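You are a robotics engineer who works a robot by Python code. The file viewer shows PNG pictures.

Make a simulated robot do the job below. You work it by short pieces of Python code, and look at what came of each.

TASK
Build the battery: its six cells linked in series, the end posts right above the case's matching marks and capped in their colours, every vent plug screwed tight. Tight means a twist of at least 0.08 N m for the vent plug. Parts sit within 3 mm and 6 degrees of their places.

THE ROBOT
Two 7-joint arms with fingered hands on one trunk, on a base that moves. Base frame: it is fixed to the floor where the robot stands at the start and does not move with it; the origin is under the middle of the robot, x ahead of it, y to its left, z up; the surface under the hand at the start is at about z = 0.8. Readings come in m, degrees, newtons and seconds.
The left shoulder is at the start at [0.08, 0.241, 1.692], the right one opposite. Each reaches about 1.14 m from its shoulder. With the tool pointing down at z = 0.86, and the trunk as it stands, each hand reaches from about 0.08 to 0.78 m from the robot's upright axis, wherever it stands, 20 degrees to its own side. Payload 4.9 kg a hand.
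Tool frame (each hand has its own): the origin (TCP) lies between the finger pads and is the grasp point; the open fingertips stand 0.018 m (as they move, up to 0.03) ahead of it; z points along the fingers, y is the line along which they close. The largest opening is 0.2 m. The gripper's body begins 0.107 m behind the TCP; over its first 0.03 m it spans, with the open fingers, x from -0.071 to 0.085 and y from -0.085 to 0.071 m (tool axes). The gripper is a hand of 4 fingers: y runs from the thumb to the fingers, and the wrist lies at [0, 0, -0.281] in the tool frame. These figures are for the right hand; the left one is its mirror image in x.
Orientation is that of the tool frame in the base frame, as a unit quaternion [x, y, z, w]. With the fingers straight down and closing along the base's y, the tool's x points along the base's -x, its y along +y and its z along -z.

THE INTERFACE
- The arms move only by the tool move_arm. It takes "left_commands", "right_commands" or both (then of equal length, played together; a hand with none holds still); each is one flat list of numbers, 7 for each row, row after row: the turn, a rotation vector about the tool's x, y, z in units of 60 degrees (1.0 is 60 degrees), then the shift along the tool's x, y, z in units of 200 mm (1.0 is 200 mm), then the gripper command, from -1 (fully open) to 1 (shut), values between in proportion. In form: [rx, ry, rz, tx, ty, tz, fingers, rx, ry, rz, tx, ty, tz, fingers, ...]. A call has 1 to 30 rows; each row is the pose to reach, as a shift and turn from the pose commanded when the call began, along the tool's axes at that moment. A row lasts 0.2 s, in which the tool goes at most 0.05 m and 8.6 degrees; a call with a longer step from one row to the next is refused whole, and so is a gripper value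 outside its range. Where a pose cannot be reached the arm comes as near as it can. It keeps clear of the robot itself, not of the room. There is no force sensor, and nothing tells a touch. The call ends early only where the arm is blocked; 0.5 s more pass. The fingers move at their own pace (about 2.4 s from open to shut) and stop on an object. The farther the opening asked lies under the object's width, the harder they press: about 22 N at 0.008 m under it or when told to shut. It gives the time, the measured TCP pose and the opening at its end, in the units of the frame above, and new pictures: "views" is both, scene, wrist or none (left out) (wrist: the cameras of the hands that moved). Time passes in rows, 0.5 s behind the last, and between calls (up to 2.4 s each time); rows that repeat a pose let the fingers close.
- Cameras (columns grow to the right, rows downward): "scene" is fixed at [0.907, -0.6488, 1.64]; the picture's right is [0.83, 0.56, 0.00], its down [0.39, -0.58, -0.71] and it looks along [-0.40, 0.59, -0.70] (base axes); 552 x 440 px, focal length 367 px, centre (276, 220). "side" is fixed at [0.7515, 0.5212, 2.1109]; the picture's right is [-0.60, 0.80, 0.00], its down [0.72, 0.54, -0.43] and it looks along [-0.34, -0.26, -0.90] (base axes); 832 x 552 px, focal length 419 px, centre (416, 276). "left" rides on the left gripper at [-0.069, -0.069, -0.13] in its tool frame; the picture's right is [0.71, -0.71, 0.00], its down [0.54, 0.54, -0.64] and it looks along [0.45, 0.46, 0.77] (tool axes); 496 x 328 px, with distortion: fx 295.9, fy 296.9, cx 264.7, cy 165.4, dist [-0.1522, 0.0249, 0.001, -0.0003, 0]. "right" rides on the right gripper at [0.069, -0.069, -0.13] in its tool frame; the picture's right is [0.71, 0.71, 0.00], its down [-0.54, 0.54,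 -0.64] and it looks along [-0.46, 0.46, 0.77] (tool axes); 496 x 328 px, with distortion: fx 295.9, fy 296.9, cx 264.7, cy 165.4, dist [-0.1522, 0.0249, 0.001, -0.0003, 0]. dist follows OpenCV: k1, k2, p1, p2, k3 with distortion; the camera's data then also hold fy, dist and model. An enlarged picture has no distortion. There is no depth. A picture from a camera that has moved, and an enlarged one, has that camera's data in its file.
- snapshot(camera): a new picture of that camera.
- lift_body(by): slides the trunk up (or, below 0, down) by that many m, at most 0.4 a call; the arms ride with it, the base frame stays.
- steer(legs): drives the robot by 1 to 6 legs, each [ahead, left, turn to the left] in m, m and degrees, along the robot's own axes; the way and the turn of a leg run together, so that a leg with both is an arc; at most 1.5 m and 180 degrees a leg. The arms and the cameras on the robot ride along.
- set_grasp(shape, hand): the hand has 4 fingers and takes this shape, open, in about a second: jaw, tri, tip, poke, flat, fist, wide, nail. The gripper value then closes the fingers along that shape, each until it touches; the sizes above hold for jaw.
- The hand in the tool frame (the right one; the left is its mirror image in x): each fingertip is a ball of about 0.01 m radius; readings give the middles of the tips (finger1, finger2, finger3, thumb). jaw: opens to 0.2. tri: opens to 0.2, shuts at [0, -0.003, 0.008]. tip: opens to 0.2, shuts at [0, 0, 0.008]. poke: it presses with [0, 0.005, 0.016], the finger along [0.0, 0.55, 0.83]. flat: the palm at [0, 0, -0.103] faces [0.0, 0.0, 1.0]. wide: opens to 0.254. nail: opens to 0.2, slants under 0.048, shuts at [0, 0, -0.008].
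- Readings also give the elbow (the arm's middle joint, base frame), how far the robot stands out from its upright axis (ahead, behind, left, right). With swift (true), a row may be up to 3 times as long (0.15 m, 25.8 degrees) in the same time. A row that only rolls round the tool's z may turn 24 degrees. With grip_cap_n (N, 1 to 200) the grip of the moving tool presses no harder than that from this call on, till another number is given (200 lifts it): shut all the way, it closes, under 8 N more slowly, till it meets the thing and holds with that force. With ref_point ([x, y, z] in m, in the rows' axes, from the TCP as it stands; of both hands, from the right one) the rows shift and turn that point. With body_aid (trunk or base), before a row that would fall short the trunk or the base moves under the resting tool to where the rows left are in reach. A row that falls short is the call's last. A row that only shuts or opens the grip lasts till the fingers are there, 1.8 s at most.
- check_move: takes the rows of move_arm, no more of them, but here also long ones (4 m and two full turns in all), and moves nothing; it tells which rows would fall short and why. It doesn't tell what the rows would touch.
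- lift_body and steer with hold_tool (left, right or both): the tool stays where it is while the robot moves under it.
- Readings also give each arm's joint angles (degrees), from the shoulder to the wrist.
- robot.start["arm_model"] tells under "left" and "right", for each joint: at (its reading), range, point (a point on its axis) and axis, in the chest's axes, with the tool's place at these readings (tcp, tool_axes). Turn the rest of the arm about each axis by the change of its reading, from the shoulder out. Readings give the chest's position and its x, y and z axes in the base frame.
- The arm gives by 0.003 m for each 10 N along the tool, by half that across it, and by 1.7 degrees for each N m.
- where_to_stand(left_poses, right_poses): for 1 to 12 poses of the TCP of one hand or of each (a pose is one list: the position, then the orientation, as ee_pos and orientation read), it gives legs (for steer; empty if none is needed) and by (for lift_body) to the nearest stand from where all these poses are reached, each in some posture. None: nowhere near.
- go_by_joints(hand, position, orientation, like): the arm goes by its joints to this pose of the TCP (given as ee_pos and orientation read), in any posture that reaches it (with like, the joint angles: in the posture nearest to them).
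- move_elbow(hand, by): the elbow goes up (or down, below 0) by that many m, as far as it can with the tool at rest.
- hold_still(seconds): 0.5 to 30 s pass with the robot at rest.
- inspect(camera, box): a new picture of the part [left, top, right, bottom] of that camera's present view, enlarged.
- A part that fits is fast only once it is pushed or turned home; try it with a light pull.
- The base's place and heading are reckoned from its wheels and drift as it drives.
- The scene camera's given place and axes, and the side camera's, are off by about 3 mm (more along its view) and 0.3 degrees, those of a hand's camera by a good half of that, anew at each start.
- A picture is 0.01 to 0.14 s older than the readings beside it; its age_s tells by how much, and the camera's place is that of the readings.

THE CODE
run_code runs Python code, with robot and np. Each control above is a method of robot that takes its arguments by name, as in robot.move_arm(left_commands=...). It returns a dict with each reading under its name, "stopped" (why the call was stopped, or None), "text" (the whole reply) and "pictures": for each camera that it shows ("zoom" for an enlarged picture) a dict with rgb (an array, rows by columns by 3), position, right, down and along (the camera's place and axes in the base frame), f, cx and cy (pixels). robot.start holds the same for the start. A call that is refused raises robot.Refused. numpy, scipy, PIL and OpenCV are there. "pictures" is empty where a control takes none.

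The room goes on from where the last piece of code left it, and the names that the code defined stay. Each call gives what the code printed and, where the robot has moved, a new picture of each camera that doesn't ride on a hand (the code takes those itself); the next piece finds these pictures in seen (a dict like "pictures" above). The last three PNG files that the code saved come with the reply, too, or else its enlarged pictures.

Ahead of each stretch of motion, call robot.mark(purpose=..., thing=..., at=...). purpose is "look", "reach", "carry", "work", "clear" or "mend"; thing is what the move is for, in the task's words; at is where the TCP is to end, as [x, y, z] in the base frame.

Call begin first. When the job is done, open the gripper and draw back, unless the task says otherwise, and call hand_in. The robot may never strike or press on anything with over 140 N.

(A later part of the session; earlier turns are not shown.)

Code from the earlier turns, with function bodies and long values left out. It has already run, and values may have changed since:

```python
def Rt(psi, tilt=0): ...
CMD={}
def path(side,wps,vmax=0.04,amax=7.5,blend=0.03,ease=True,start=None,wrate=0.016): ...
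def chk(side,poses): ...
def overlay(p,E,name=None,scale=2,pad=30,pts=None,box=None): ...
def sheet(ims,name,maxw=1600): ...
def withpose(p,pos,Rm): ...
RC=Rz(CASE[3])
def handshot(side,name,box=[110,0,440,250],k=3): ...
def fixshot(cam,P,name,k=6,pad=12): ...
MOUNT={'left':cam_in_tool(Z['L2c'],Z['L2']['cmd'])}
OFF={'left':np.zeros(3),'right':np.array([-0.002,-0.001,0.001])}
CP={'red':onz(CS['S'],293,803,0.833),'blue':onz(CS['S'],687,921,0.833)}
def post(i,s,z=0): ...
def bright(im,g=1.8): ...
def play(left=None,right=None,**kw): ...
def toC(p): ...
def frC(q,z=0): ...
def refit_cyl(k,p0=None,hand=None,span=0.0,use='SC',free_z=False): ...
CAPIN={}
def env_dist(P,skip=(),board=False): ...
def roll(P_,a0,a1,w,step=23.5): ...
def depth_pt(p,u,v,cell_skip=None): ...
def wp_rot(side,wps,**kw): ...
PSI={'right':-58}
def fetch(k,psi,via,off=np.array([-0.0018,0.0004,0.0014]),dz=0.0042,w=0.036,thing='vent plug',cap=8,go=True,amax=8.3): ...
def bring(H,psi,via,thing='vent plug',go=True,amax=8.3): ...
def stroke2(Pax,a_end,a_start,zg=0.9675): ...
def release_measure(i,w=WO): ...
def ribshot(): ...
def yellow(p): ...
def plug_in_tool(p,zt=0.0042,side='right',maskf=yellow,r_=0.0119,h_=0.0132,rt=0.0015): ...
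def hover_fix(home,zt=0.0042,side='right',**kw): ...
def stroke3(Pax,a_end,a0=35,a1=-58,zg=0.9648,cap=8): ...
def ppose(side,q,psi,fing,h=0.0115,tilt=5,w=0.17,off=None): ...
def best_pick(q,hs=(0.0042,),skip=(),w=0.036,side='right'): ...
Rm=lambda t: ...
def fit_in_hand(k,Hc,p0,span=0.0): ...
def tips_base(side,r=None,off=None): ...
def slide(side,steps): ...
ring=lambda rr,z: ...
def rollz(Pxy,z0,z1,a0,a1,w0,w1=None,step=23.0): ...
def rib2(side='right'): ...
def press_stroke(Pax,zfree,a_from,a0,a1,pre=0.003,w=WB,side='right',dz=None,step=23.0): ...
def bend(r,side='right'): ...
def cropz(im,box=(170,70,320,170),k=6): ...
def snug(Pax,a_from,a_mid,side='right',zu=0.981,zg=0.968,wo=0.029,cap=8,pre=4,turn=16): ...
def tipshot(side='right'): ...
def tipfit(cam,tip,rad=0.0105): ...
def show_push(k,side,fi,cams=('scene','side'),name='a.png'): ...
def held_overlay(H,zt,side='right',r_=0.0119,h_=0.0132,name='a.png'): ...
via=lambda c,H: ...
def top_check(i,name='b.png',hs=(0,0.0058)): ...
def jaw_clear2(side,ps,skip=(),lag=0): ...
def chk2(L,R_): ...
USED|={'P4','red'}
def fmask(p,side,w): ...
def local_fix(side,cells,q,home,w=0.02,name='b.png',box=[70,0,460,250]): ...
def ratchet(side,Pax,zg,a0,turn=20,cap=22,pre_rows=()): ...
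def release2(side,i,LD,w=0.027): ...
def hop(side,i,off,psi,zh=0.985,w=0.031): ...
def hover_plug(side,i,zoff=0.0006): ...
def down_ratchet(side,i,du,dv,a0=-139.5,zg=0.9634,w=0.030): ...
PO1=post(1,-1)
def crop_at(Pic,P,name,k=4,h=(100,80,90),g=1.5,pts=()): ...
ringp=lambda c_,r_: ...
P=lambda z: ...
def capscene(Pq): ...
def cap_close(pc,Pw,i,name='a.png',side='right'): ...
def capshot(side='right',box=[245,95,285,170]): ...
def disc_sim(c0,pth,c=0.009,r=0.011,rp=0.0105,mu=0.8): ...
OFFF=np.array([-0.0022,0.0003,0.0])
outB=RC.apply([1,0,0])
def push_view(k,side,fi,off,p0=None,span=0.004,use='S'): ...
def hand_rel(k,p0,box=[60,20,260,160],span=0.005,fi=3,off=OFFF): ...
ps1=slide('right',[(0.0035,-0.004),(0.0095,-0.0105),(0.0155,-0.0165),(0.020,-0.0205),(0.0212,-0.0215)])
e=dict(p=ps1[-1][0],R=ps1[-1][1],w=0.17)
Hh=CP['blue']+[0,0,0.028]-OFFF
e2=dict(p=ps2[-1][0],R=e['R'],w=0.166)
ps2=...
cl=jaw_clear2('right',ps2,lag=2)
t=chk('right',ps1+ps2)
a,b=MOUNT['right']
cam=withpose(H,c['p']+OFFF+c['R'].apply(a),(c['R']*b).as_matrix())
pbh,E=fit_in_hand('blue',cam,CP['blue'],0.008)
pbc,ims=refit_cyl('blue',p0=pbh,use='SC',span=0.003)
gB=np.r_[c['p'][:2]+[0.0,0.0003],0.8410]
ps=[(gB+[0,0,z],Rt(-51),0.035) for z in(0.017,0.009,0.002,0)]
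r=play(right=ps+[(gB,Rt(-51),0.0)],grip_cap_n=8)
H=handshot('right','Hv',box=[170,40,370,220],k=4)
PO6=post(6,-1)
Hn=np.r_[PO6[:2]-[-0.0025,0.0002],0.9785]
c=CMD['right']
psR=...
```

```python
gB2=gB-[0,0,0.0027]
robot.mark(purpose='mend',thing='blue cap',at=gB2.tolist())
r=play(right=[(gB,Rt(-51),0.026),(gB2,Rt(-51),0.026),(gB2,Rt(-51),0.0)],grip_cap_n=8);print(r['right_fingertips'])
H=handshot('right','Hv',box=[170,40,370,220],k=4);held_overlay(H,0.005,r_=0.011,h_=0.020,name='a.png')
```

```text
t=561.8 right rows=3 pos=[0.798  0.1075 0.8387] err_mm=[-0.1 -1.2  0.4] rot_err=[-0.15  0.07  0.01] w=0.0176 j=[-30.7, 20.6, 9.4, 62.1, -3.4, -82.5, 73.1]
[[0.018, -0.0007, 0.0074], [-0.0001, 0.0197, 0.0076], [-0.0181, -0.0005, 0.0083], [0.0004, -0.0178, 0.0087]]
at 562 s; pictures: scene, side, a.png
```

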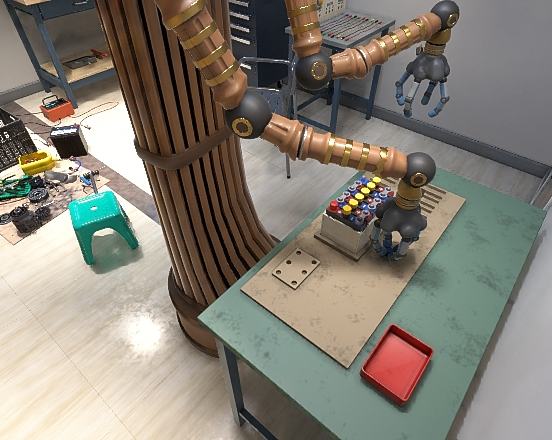

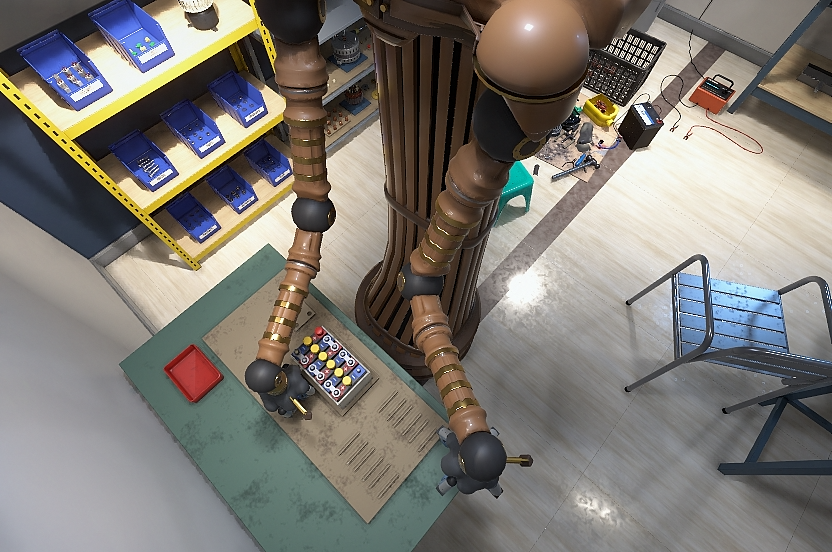

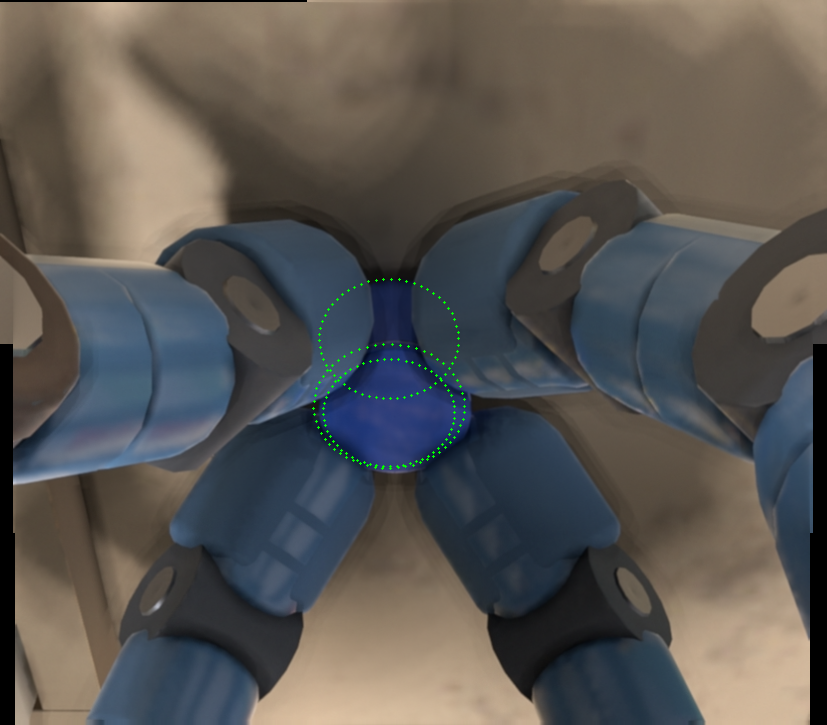

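```python
c=CMD['right'];psiC=-55
psR=wp_rot('right',[(c['p']+outB*0.004+[0,0,0.04],-51,0.0),(c['p']+outB*0.002+[0,0,0.125],-52,0.0),(np.r_[c['p'][:2]*0.7+Hn[:2]*0.3,1.003],-53,0.0),(np.r_[c['p'][:2]*0.15+Hn[:2]*0.85,1.001],psiC,0.0),(Hn+[0,0,0.016],psiC,0.0),(Hn,psiC,0.0)],vmax=0.032,blend=0.018)
t=chk('right',psR);cl=jaw_clear2('right',psR);print(cl,t.split('\n')[0]);assert t.startswith('every') and cl.min()>5
robot.mark(purpose='carry',thing='blue cap',at=Hn.tolist())
r=play(right=psR);PSI['right']=psiC;print(r['right_fingertips'])
ZT=0.0045
Pw,pc=local_fix('right',[5,6],[0,0,ZT+0.020],post(6,-1,0.0169),w=0.018,box=[70,0,460,328])
cap_close(pc,Pw,6)
C2=fixshot('scene',[PO6+[-0.02,-0.02,0],PO6+[0.02,0.02,0.04],PO6+[0.02,-0.02,0]],'Cv2',pad=10)
crop_at(C2,PO6+[0,0,0.02],'c.png',pts=[(ringp(PO6+[0,0,0.002],0.0057),(0,255,0)),(ringp(Pw,0.011),(255,0,255)),(ringp(Pw+[0,0,0.018],0.011),(255,255,0))]);
```

```text
[15 22 31 42 46 40 37 36 26 25 23 17 11] every row is in reach
t=564.9 right rows=13 pos=[0.6376 0.2386 0.9774] err_mm=[-0.5  2.1 -1.1] rot_err=[-0.03  0.11 -0.09] w=0.0165 j=[-46.9, 11.4, 2.8, 94.0, -0.5, -105.4, 98.9]
[[0.0175, 0.0002, 0.0082], [-0.0001, 0.018, 0.0091], [-0.0181, -0.0005, 0.0083], [0.0004, -0.0178, 0.0087]]
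d [-2.8 -1.3  0.5] [0.   0.09 0.04] inl 0.65 point vs home [-1.9 -0.9  5.9]
at 565 s; pictures: scene, side, b.png, a.png, c.png
```

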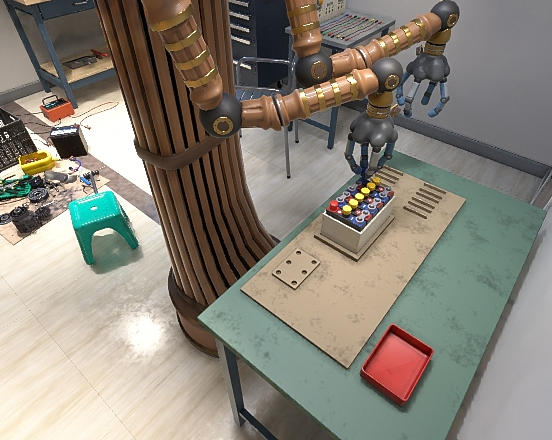

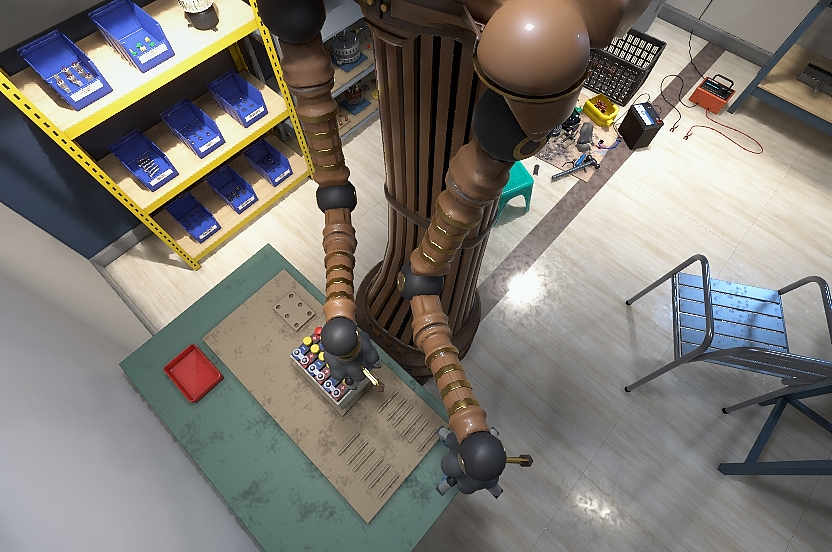

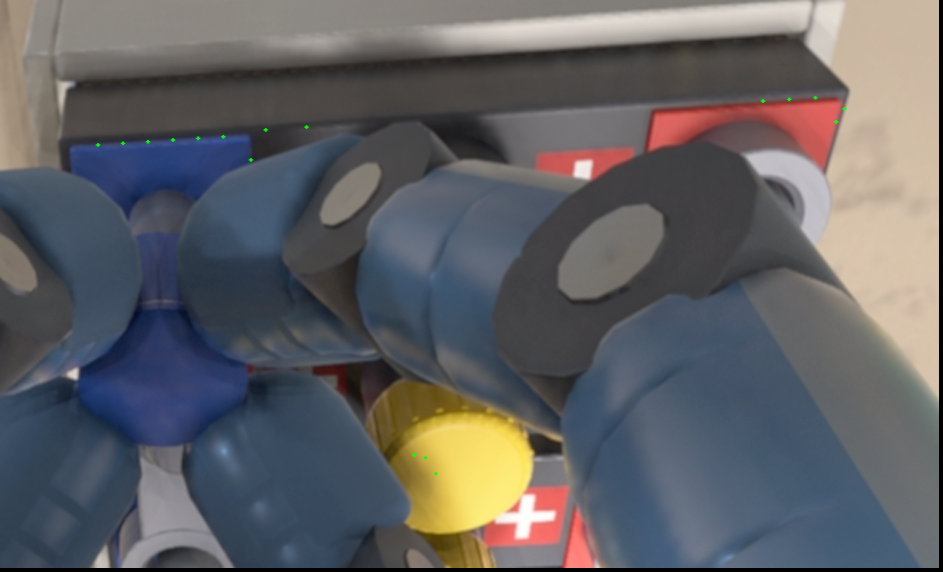

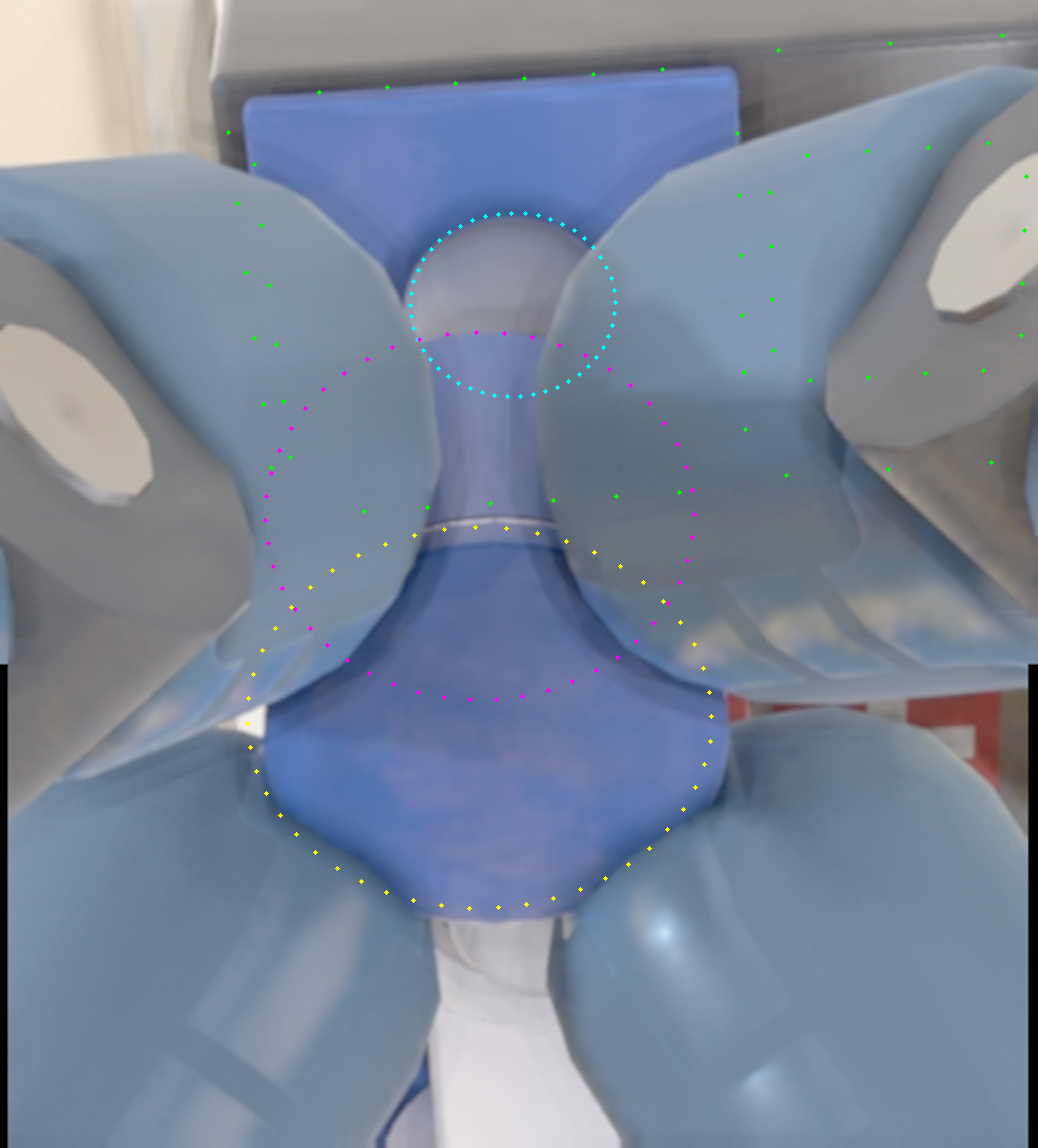

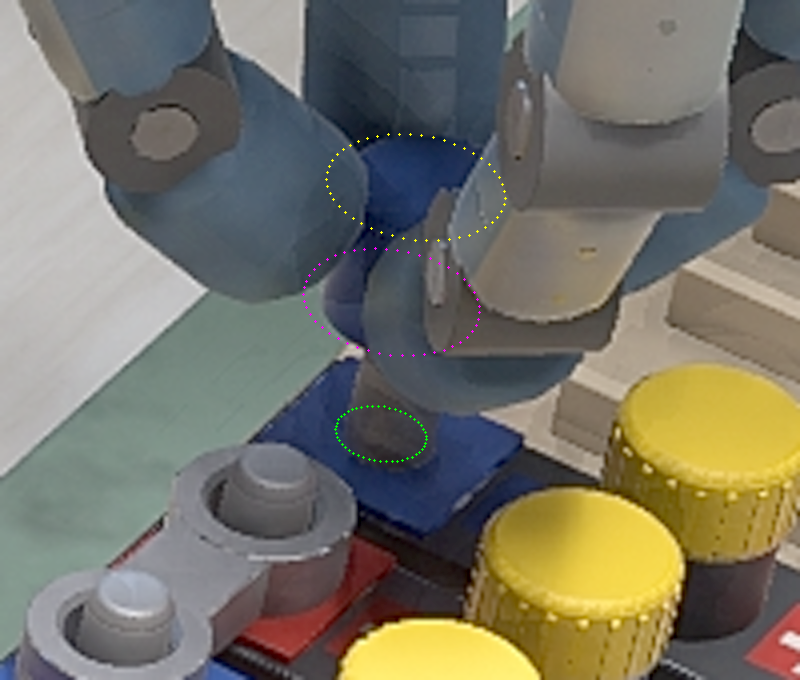

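```python
c=CMD['right'];Pc_=c['p']+RC.apply([0.0009,0.0009,0]);P=lambda z:np.r_[Pc_[:2],z]
robot.mark(purpose='carry',thing='blue cap',at=P(0.957).tolist())
r=play(right=[(P(z),Rt(psiC),0.0) for z in(0.9765,0.972,0.967,0.962,0.9585,0.957)]);print(r['right_fingertips'])
cs=[capshot()];sc=[capscene(PO6)]
sheet(cs+sc,'a.png',1900)
```

```text
t=566.4 right rows=6 pos=[0.64   0.2378 0.9583] err_mm=[0.9 0.5 1.3] rot_err=[ 0.07  0.14 -0.09] w=0.0165 j=[-46.7, 11.2, 2.8, 91.5, -0.4, -102.6, 98.7]
[[0.0174, -0.0015, 0.0076], [0.0006, 0.018, 0.0084], [-0.0181, -0.0005, 0.0083], [0.0004, -0.0178, 0.0087]]
at 566 s; pictures: scene, side, a.png
```

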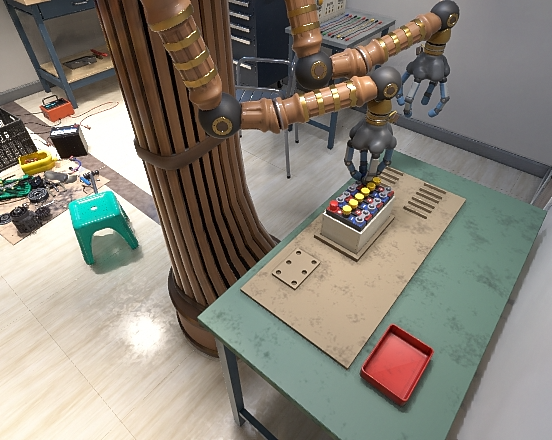

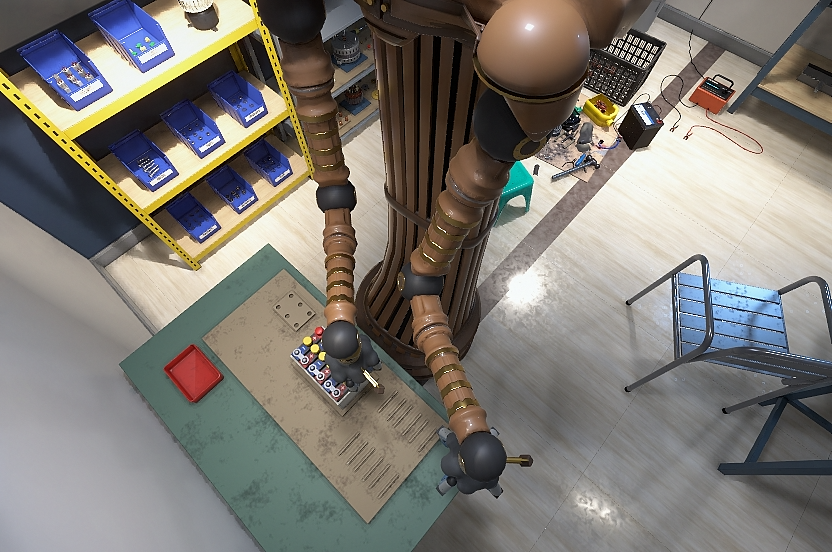

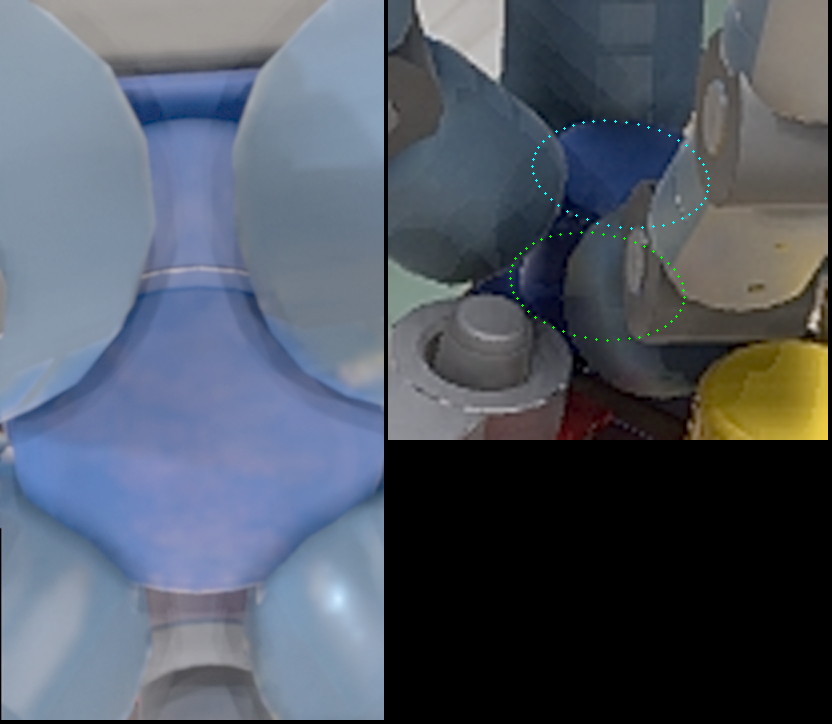

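```python
robot.mark(purpose='work',thing='blue cap',at=P(0.947).tolist())
r=play(right=[(P(z),Rt(psiC),0.0) for z in(0.954,0.949,0.9468)],grip_cap_n=18);cs.append(capshot());sc.append(capscene(PO6));print(r['right_fingertips'])
r=play(right=[(P(z),Rt(psiC),0.0) for z in(0.954,0.9598)]);cs.append(capshot());sc.append(capscene(PO6));print(r['right_fingertips'])
sheet(cs,'a.png',1900);sheet(sc,'b.png',1900)
```

```text
t=567.5 right rows=3 pos=[0.6397 0.2383 0.9562] err_mm=[0.6 1.  9.4] rot_err=[-0.07 -0.14 -0.34] w=0.0177 j=[-46.8, 11.2, 2.7, 90.9, -0.8, -101.9, 99.0]
[[0.0169, -0.0014, 0.0063], [-0.0016, 0.0173, 0.0069], [-0.0184, -0.0002, 0.0079], [-0.0003, -0.0169, 0.0063]]
t=568.4 right rows=2 pos=[0.6379 0.2351 0.9613] err_mm=[-1.2 -2.2  1.5] rot_err=[-0.07  0.22 -0.09] w=0.0177 j=[-46.7, 11.1, 2.7, 91.9, -0.4, -102.9, 98.8]
[[0.0169, -0.0014, 0.0063], [0.0001, 0.0168, 0.0065], [-0.0184, -0.0002, 0.0079], [-0.0001, -0.0169, 0.0076]]
at 568 s; pictures: scene, side, a.png, b.png
```

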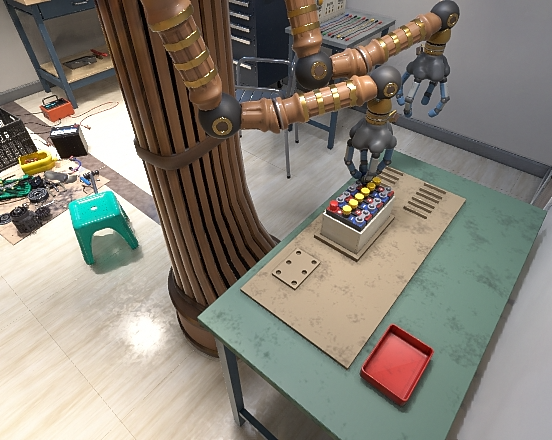

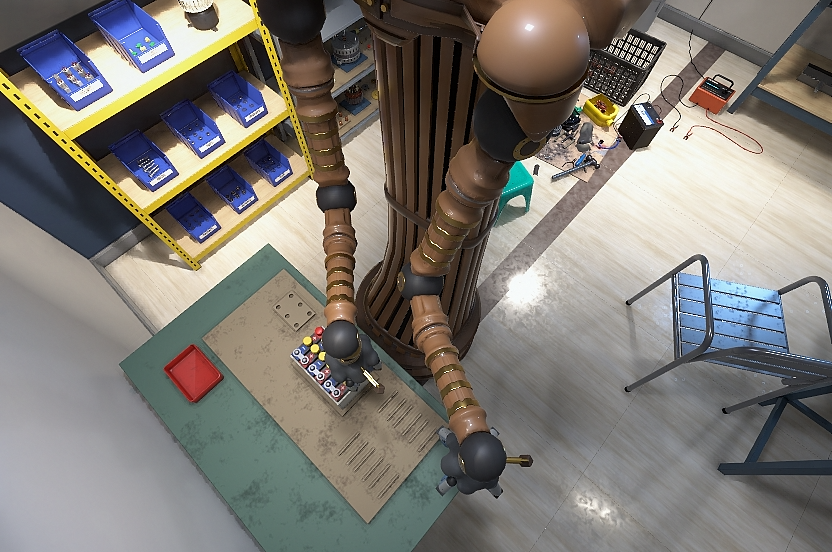

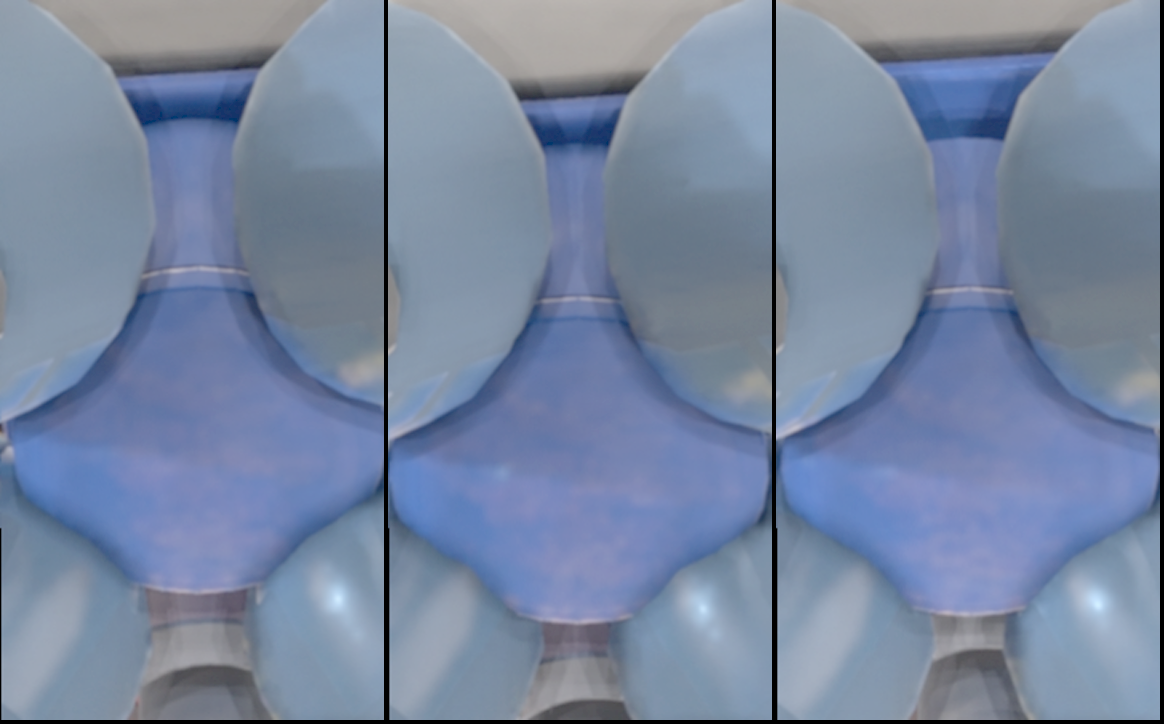

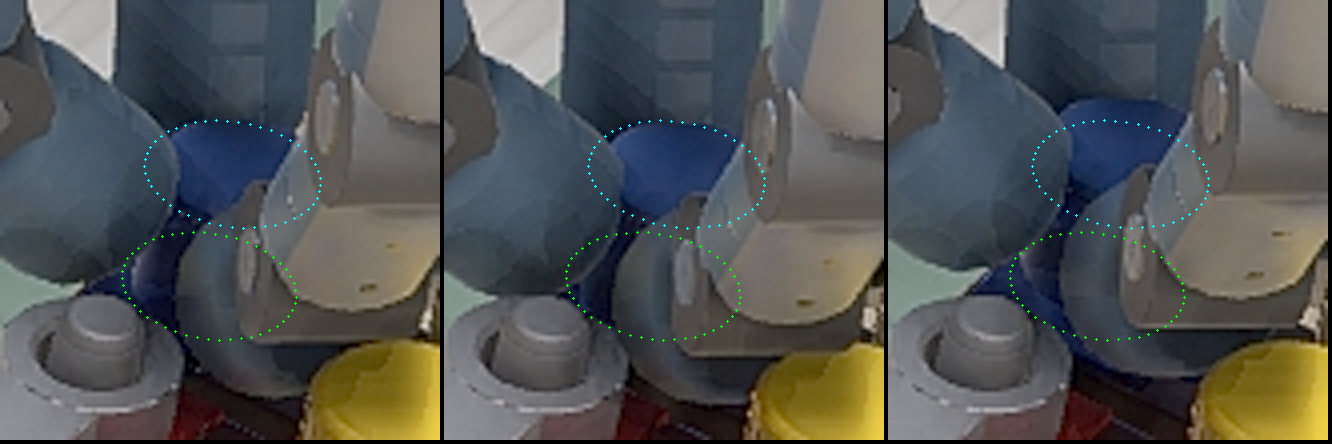

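```python
import inspect as _i
im=capscene(PO6)
print(type(im))
s=robot.snapshot(camera='right')
from PIL import Image
Image.fromarray(s['pictures']['right']['rgb']).resize((992,656)).save('r.png')
try:
    sheet([im],'cs.png',1200)
except Exception as e:
    print(e)
print(s['text'][:1500])
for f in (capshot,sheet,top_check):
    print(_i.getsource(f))
```

```text
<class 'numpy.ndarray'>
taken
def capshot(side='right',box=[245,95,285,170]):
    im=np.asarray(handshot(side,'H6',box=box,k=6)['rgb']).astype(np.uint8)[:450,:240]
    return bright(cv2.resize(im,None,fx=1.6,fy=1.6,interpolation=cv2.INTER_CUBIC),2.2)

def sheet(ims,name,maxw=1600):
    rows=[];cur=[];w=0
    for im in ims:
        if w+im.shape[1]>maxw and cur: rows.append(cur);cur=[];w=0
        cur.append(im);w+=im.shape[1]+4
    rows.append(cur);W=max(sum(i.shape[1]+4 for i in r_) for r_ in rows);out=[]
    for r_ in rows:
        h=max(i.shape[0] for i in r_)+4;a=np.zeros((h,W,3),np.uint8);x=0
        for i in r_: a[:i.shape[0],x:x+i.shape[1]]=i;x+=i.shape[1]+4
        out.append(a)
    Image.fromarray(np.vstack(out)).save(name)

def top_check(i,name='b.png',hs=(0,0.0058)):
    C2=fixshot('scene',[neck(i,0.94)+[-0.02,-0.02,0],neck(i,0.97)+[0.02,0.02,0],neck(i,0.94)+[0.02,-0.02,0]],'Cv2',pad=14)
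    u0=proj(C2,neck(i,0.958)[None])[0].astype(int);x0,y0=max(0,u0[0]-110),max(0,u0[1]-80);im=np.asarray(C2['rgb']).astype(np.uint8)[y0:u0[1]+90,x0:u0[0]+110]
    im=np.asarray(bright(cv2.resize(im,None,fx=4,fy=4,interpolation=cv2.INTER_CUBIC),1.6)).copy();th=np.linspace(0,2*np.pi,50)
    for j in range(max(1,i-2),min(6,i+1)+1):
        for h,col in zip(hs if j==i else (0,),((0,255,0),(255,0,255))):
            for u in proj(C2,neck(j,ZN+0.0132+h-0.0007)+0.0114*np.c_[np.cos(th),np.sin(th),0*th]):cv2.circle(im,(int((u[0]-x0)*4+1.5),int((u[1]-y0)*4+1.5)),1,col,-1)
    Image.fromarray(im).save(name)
at 568 s; pictures: r.png, cs.png
```

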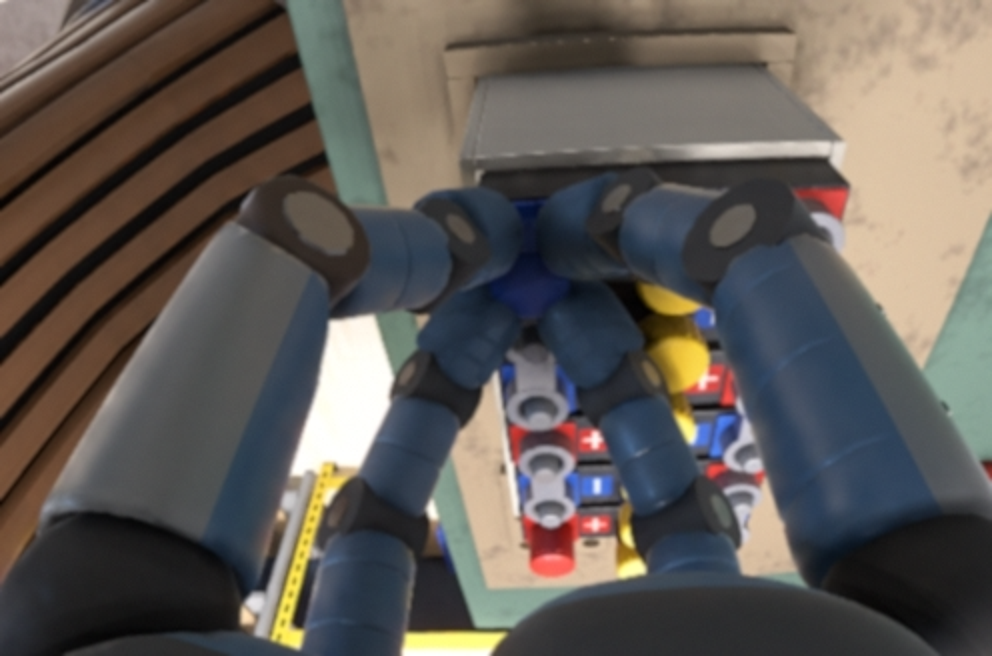

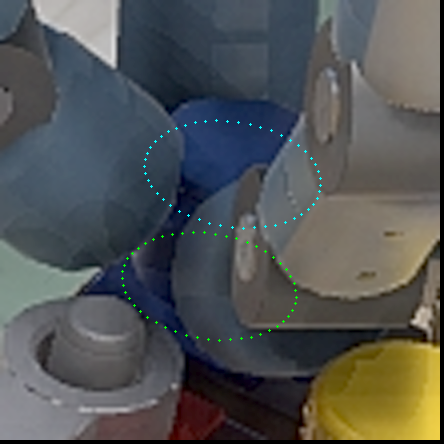

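```python
P=lambda z:np.r_[Pc_[:2],z]
robot.mark(purpose='carry',thing='blue cap onto the minus end post',at=list(P(0.9552)))
r=play(right=[(P(0.9575),Rt(psiC),0.0),(P(0.9558),Rt(psiC),0.0),(P(0.9548),Rt(psiC),0.0)],grip_cap_n=18)
print(r['text'])
sheet([capscene(PO6),capshot()],'cs.png',1200)
```

```text
t=569.1 right rows=3 pos=[0.6377 0.2381 0.9561] err_mm=[-1.4  0.8  1.3] rot_err=[ 0.04  0.25 -0.2 ] w=0.0177 j=[-46.7, 11.1, 2.7, 91.3, -0.4, -102.3, 98.8]
t: 569.1
left_ee_pos: [0.6597, 0.5998, 1.0301]
left_orientation: [0.996, -0.087, -0.002, -0.002]
left_grip_width: 0.0891
left_shape: jaw
left_fingertips: [[-0.0545, -0.0002, 0.0086], [0.0001, 0.0543, 0.0086], [0.0546, 0.0005, 0.008], [0.0003, -0.055, 0.0082]]
left_joint angles: [-34.3, 20.9, 81.3, 108.5, -22.2, -110.3, -154.2]
left_elbow: [0.4101, 0.2816, 1.2041]
right_ee_pos: [0.6377, 0.2381, 0.9561]
right_orientation: [0.954, 0.299, -0.002, -0.001]
right_grip_width: 0.0177
right_shape: jaw
right_fingertips: [[0.0169, -0.0014, 0.0063], [0.0001, 0.0168, 0.0065], [-0.0184, -0.0002, 0.0079], [-0.0001, -0.0169, 0.0076]]
right_joint angles: [-46.7, 11.1, 2.7, 91.3, -0.4, -102.3, 98.8]
right_elbow: [0.3381, -0.0483, 1.1896]
right joints allow a turn about the tool's z of: [70.0, -280.0]
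trunk travel left (down, up): [-0.638, 0.202]
robot x, y, heading: [0.1704, 0.1018, -0.1]
stands out: [0.588, 0.3, 0.605, 0.349]
chest position: [0.1744, 0.1045, 1.6211]
chest axes: [[1.0, -0.0028, -0.003], [0.0028, 1.0, -0.0014], [0.003, 0.0014, 1.0]]
at 569 s; pictures: scene, side, cs.png
```

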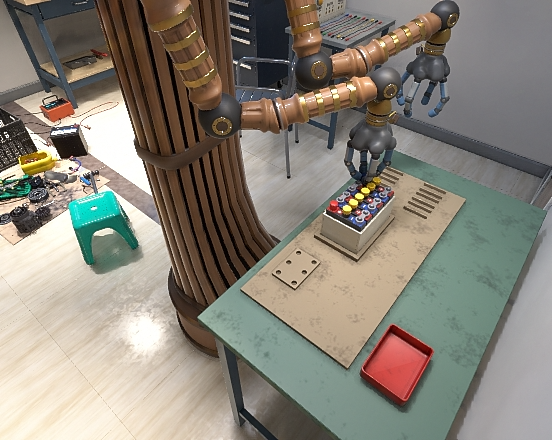

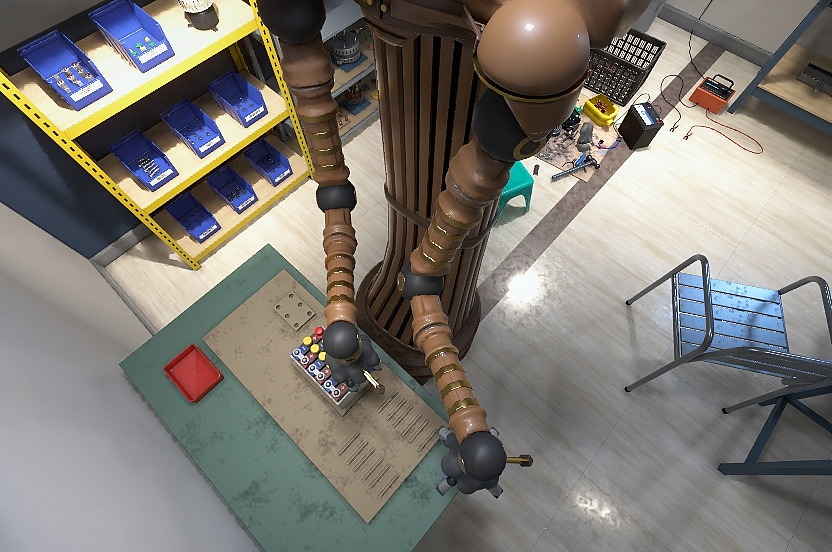

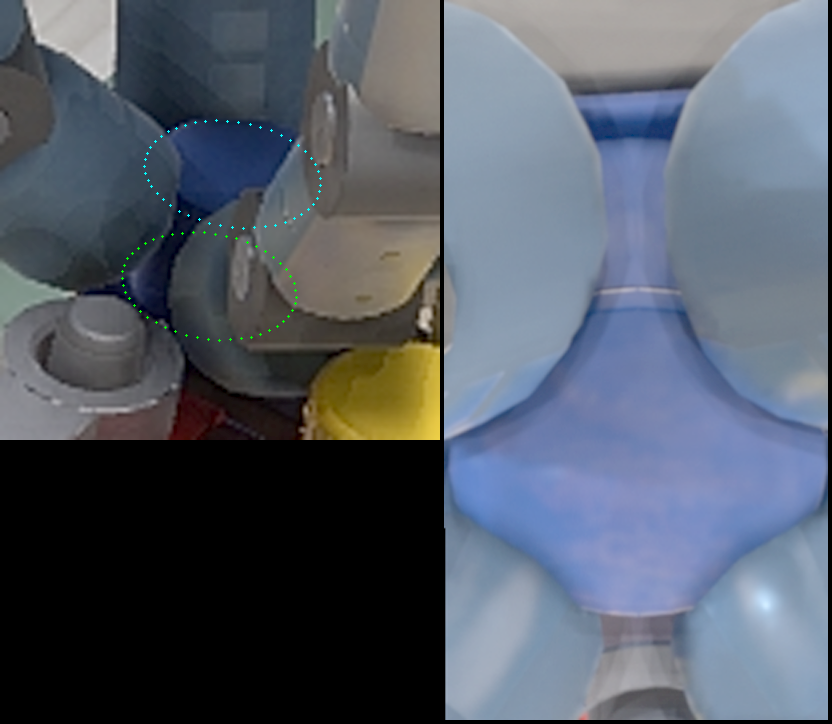

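```python
CAPIN[6]=0.9548
robot.mark(purpose='clear',thing='blue cap',at=list(P(0.995)))
R_=Rt(psiC)
r=play(right=[(P(0.9560),R_,0.028),(P(0.9590),R_,0.028),(P(0.964),R_,0.028),(P(0.974),R_,0.030),(P(0.986),R_,0.034),(P(0.996),R_,0.040)],grip_cap_n=18)
print(r['text'].split('\n')[0]);print(r['right_fingertips'])
sheet([capscene(PO6),capscene(PO1)],'cs.png',1200)
```

```text
t=570.7 right rows=6 pos=[0.639  0.2358 0.9967] err_mm=[-0.1 -1.5  0.7] rot_err=[ 0.04  0.25 -0.09] w=0.0378 j=[-46.5, 11.9, 2.6, 95.9, -0.4, -107.6, 98.7]
t: 570.7
[[0.0294, -0.0001, 0.0078], [-0.0007, 0.0287, 0.0081], [-0.0288, 0.0001, 0.0077], [0.0002, -0.0291, 0.0072]]
at 571 s; pictures: scene, side, cs.png
```

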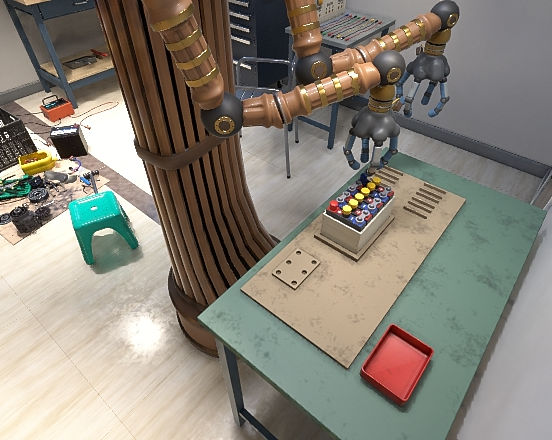

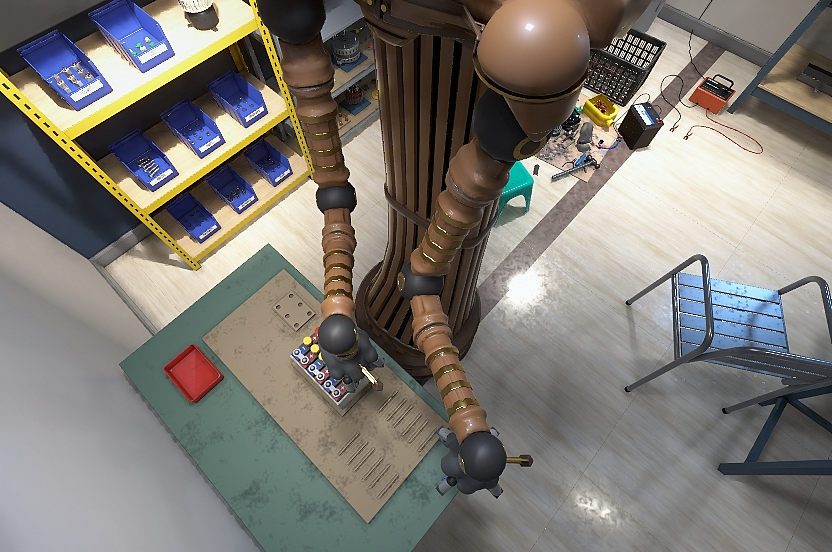

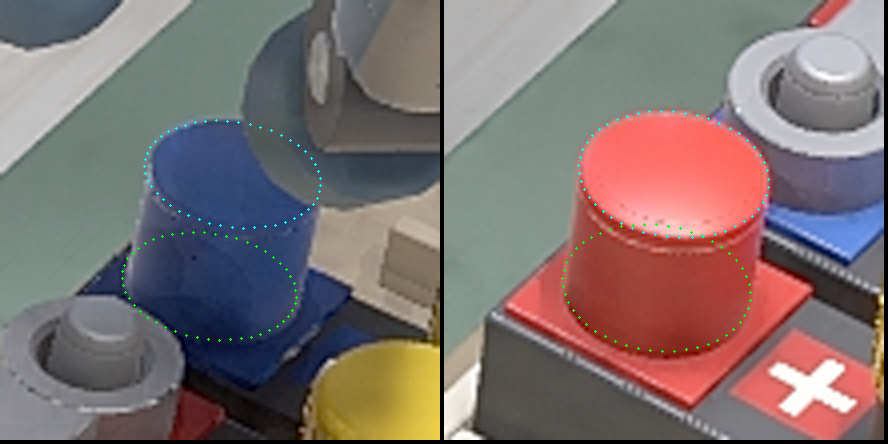

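```python
goal=np.array([0.68,-0.17,1.02])
ps=wp_rot('right',[(np.array([0.66,0.20,1.015]),-55,0.045),(np.array([0.68,0.02,1.02]),-55,0.06),(goal,-55,0.09)],vmax=0.042)
print(len(ps),jaw_clear2('right',ps,lag=2));print(chk('right',ps))
```

```text
12 [ 25  36  40  42  42  43  49  72 103 137 168 179]
every row is in reach
right fingertips at the last pose, as now bent (base frame): [[0.704, -0.153, 1.012], [0.697, -0.194, 1.012], [0.656, -0.187, 1.012], [0.663, -0.146, 1.012]]
at 571 s; pictures: scene, side
```

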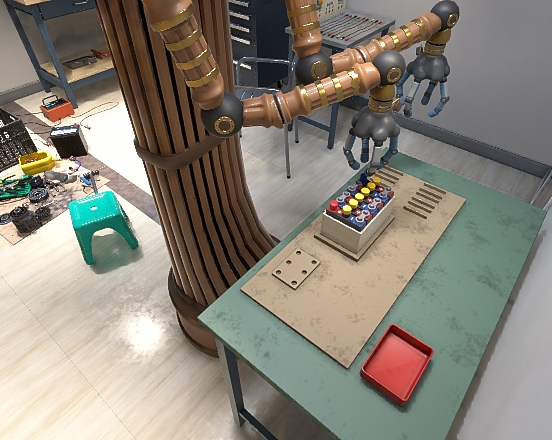

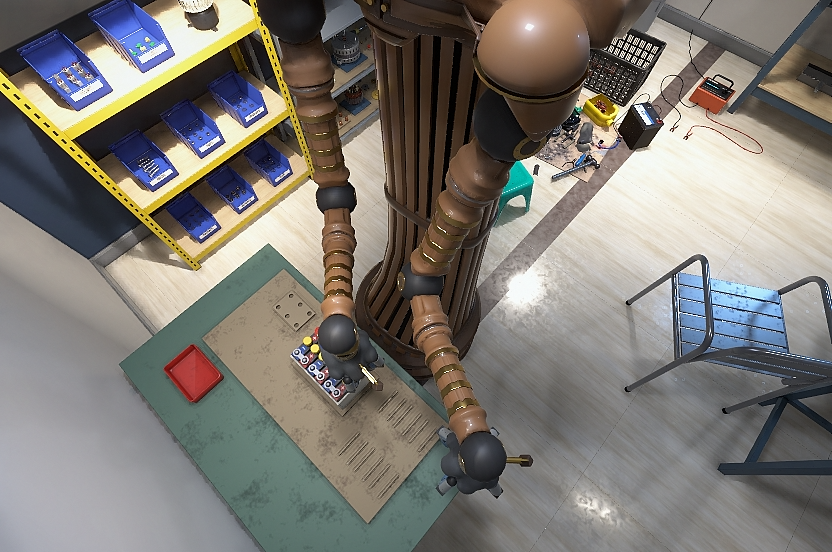

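```python
goal=np.array([0.66,-0.25,1.02])
ps=wp_rot('right',[(np.array([0.66,0.20,1.015]),-55,0.045),(np.array([0.67,0.02,1.02]),-55,0.07),(goal,-55,0.12)],vmax=0.042)
t=chk('right',ps);print(len(ps),jaw_clear2('right',ps,lag=2),t)
assert t.startswith('every row')
robot.mark(purpose='clear',thing='finished battery',at=list(goal))
r=play(right=ps,grip_cap_n=200)
print(r['text'].split('\n')[0])
pts=[post(i,s,z) for i in (1,6) for s in (-1,1) for z in (0.80,0.97)]
try:
    A=fixshot('scene',pts,'Fs',k=6,pad=14); B=fixshot('side',pts,'Fd',k=6,pad=14)
    Image.fromarray(np.asarray(A['rgb']).astype(np.uint8)).save('fa.png');Image.fromarray(np.asarray(B['rgb']).astype(np.uint8)).save('fb.png')
    print(np.asarray(A['rgb']).shape,np.asarray(B['rgb']).shape)
except Exception as e:
    print('ERR',e)
```

```text
14 [ 25  36  40  42  43  43  50  71 101 134 169 178 181 183] every row is in reach
right fingertips at the last pose, as now bent (base frame): [[0.684, -0.233, 1.012], [0.676, -0.274, 1.012], [0.636, -0.267, 1.012], [0.643, -0.226, 1.012]]
t=574.5 right rows=14 pos=[ 0.6605 -0.2495  1.0204] err_mm=[0.5 0.5 0.4] rot_err=[ 0.04  0.25 -0.09] w=0.1193 j=[-13.3, -1.9, 27.7, 115.6, 1.1, -114.0, 40.9]
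t: 574.5
ERR -588 is not a number from 0 to 440
at 575 s; pictures: scene, side
```

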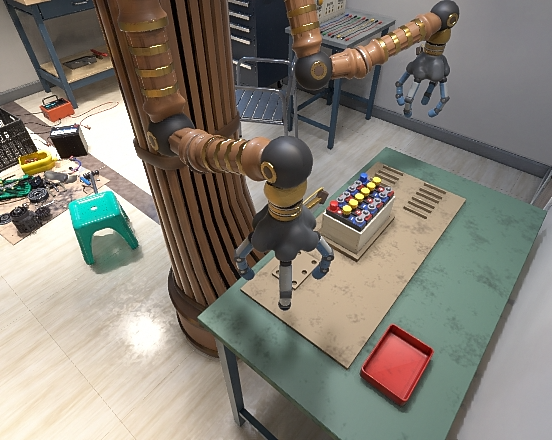

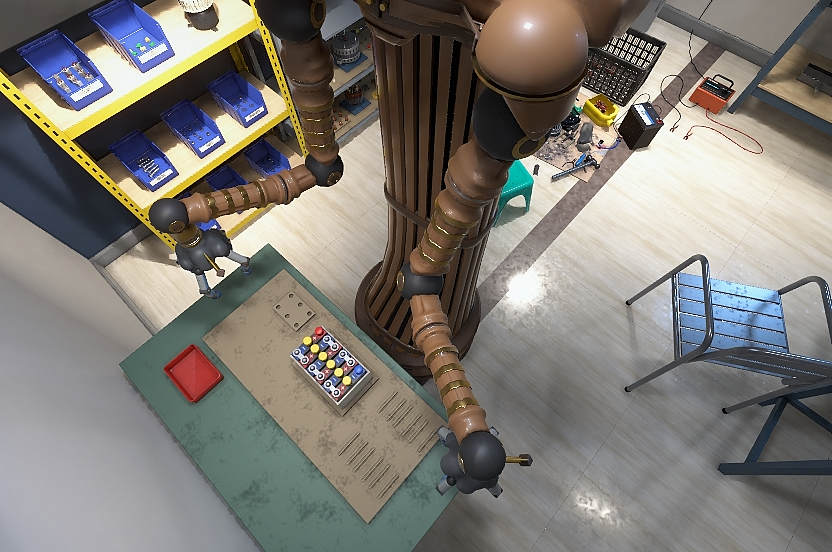

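```python
a=robot.inspect(camera='scene',box=[312,165,404,257])
b=robot.inspect(camera='side',box=[282,318,382,418])
c=robot.inspect(camera='right',box=[0,0,496,328])
for n,x,k in (('fa.png',a,2),('fb.png',b,2),('fc.png',c,1)):
    im=Image.fromarray(np.asarray(x['pictures']['zoom']['rgb']).astype(np.uint8));print(im.size)
    im.resize((im.width*k,im.height*k),Image.BICUBIC).save(n)
```

```text
(552, 440)
(832, 552)
(496, 324)
at 575 s; pictures: fa.png, fb.png, fc.png
```

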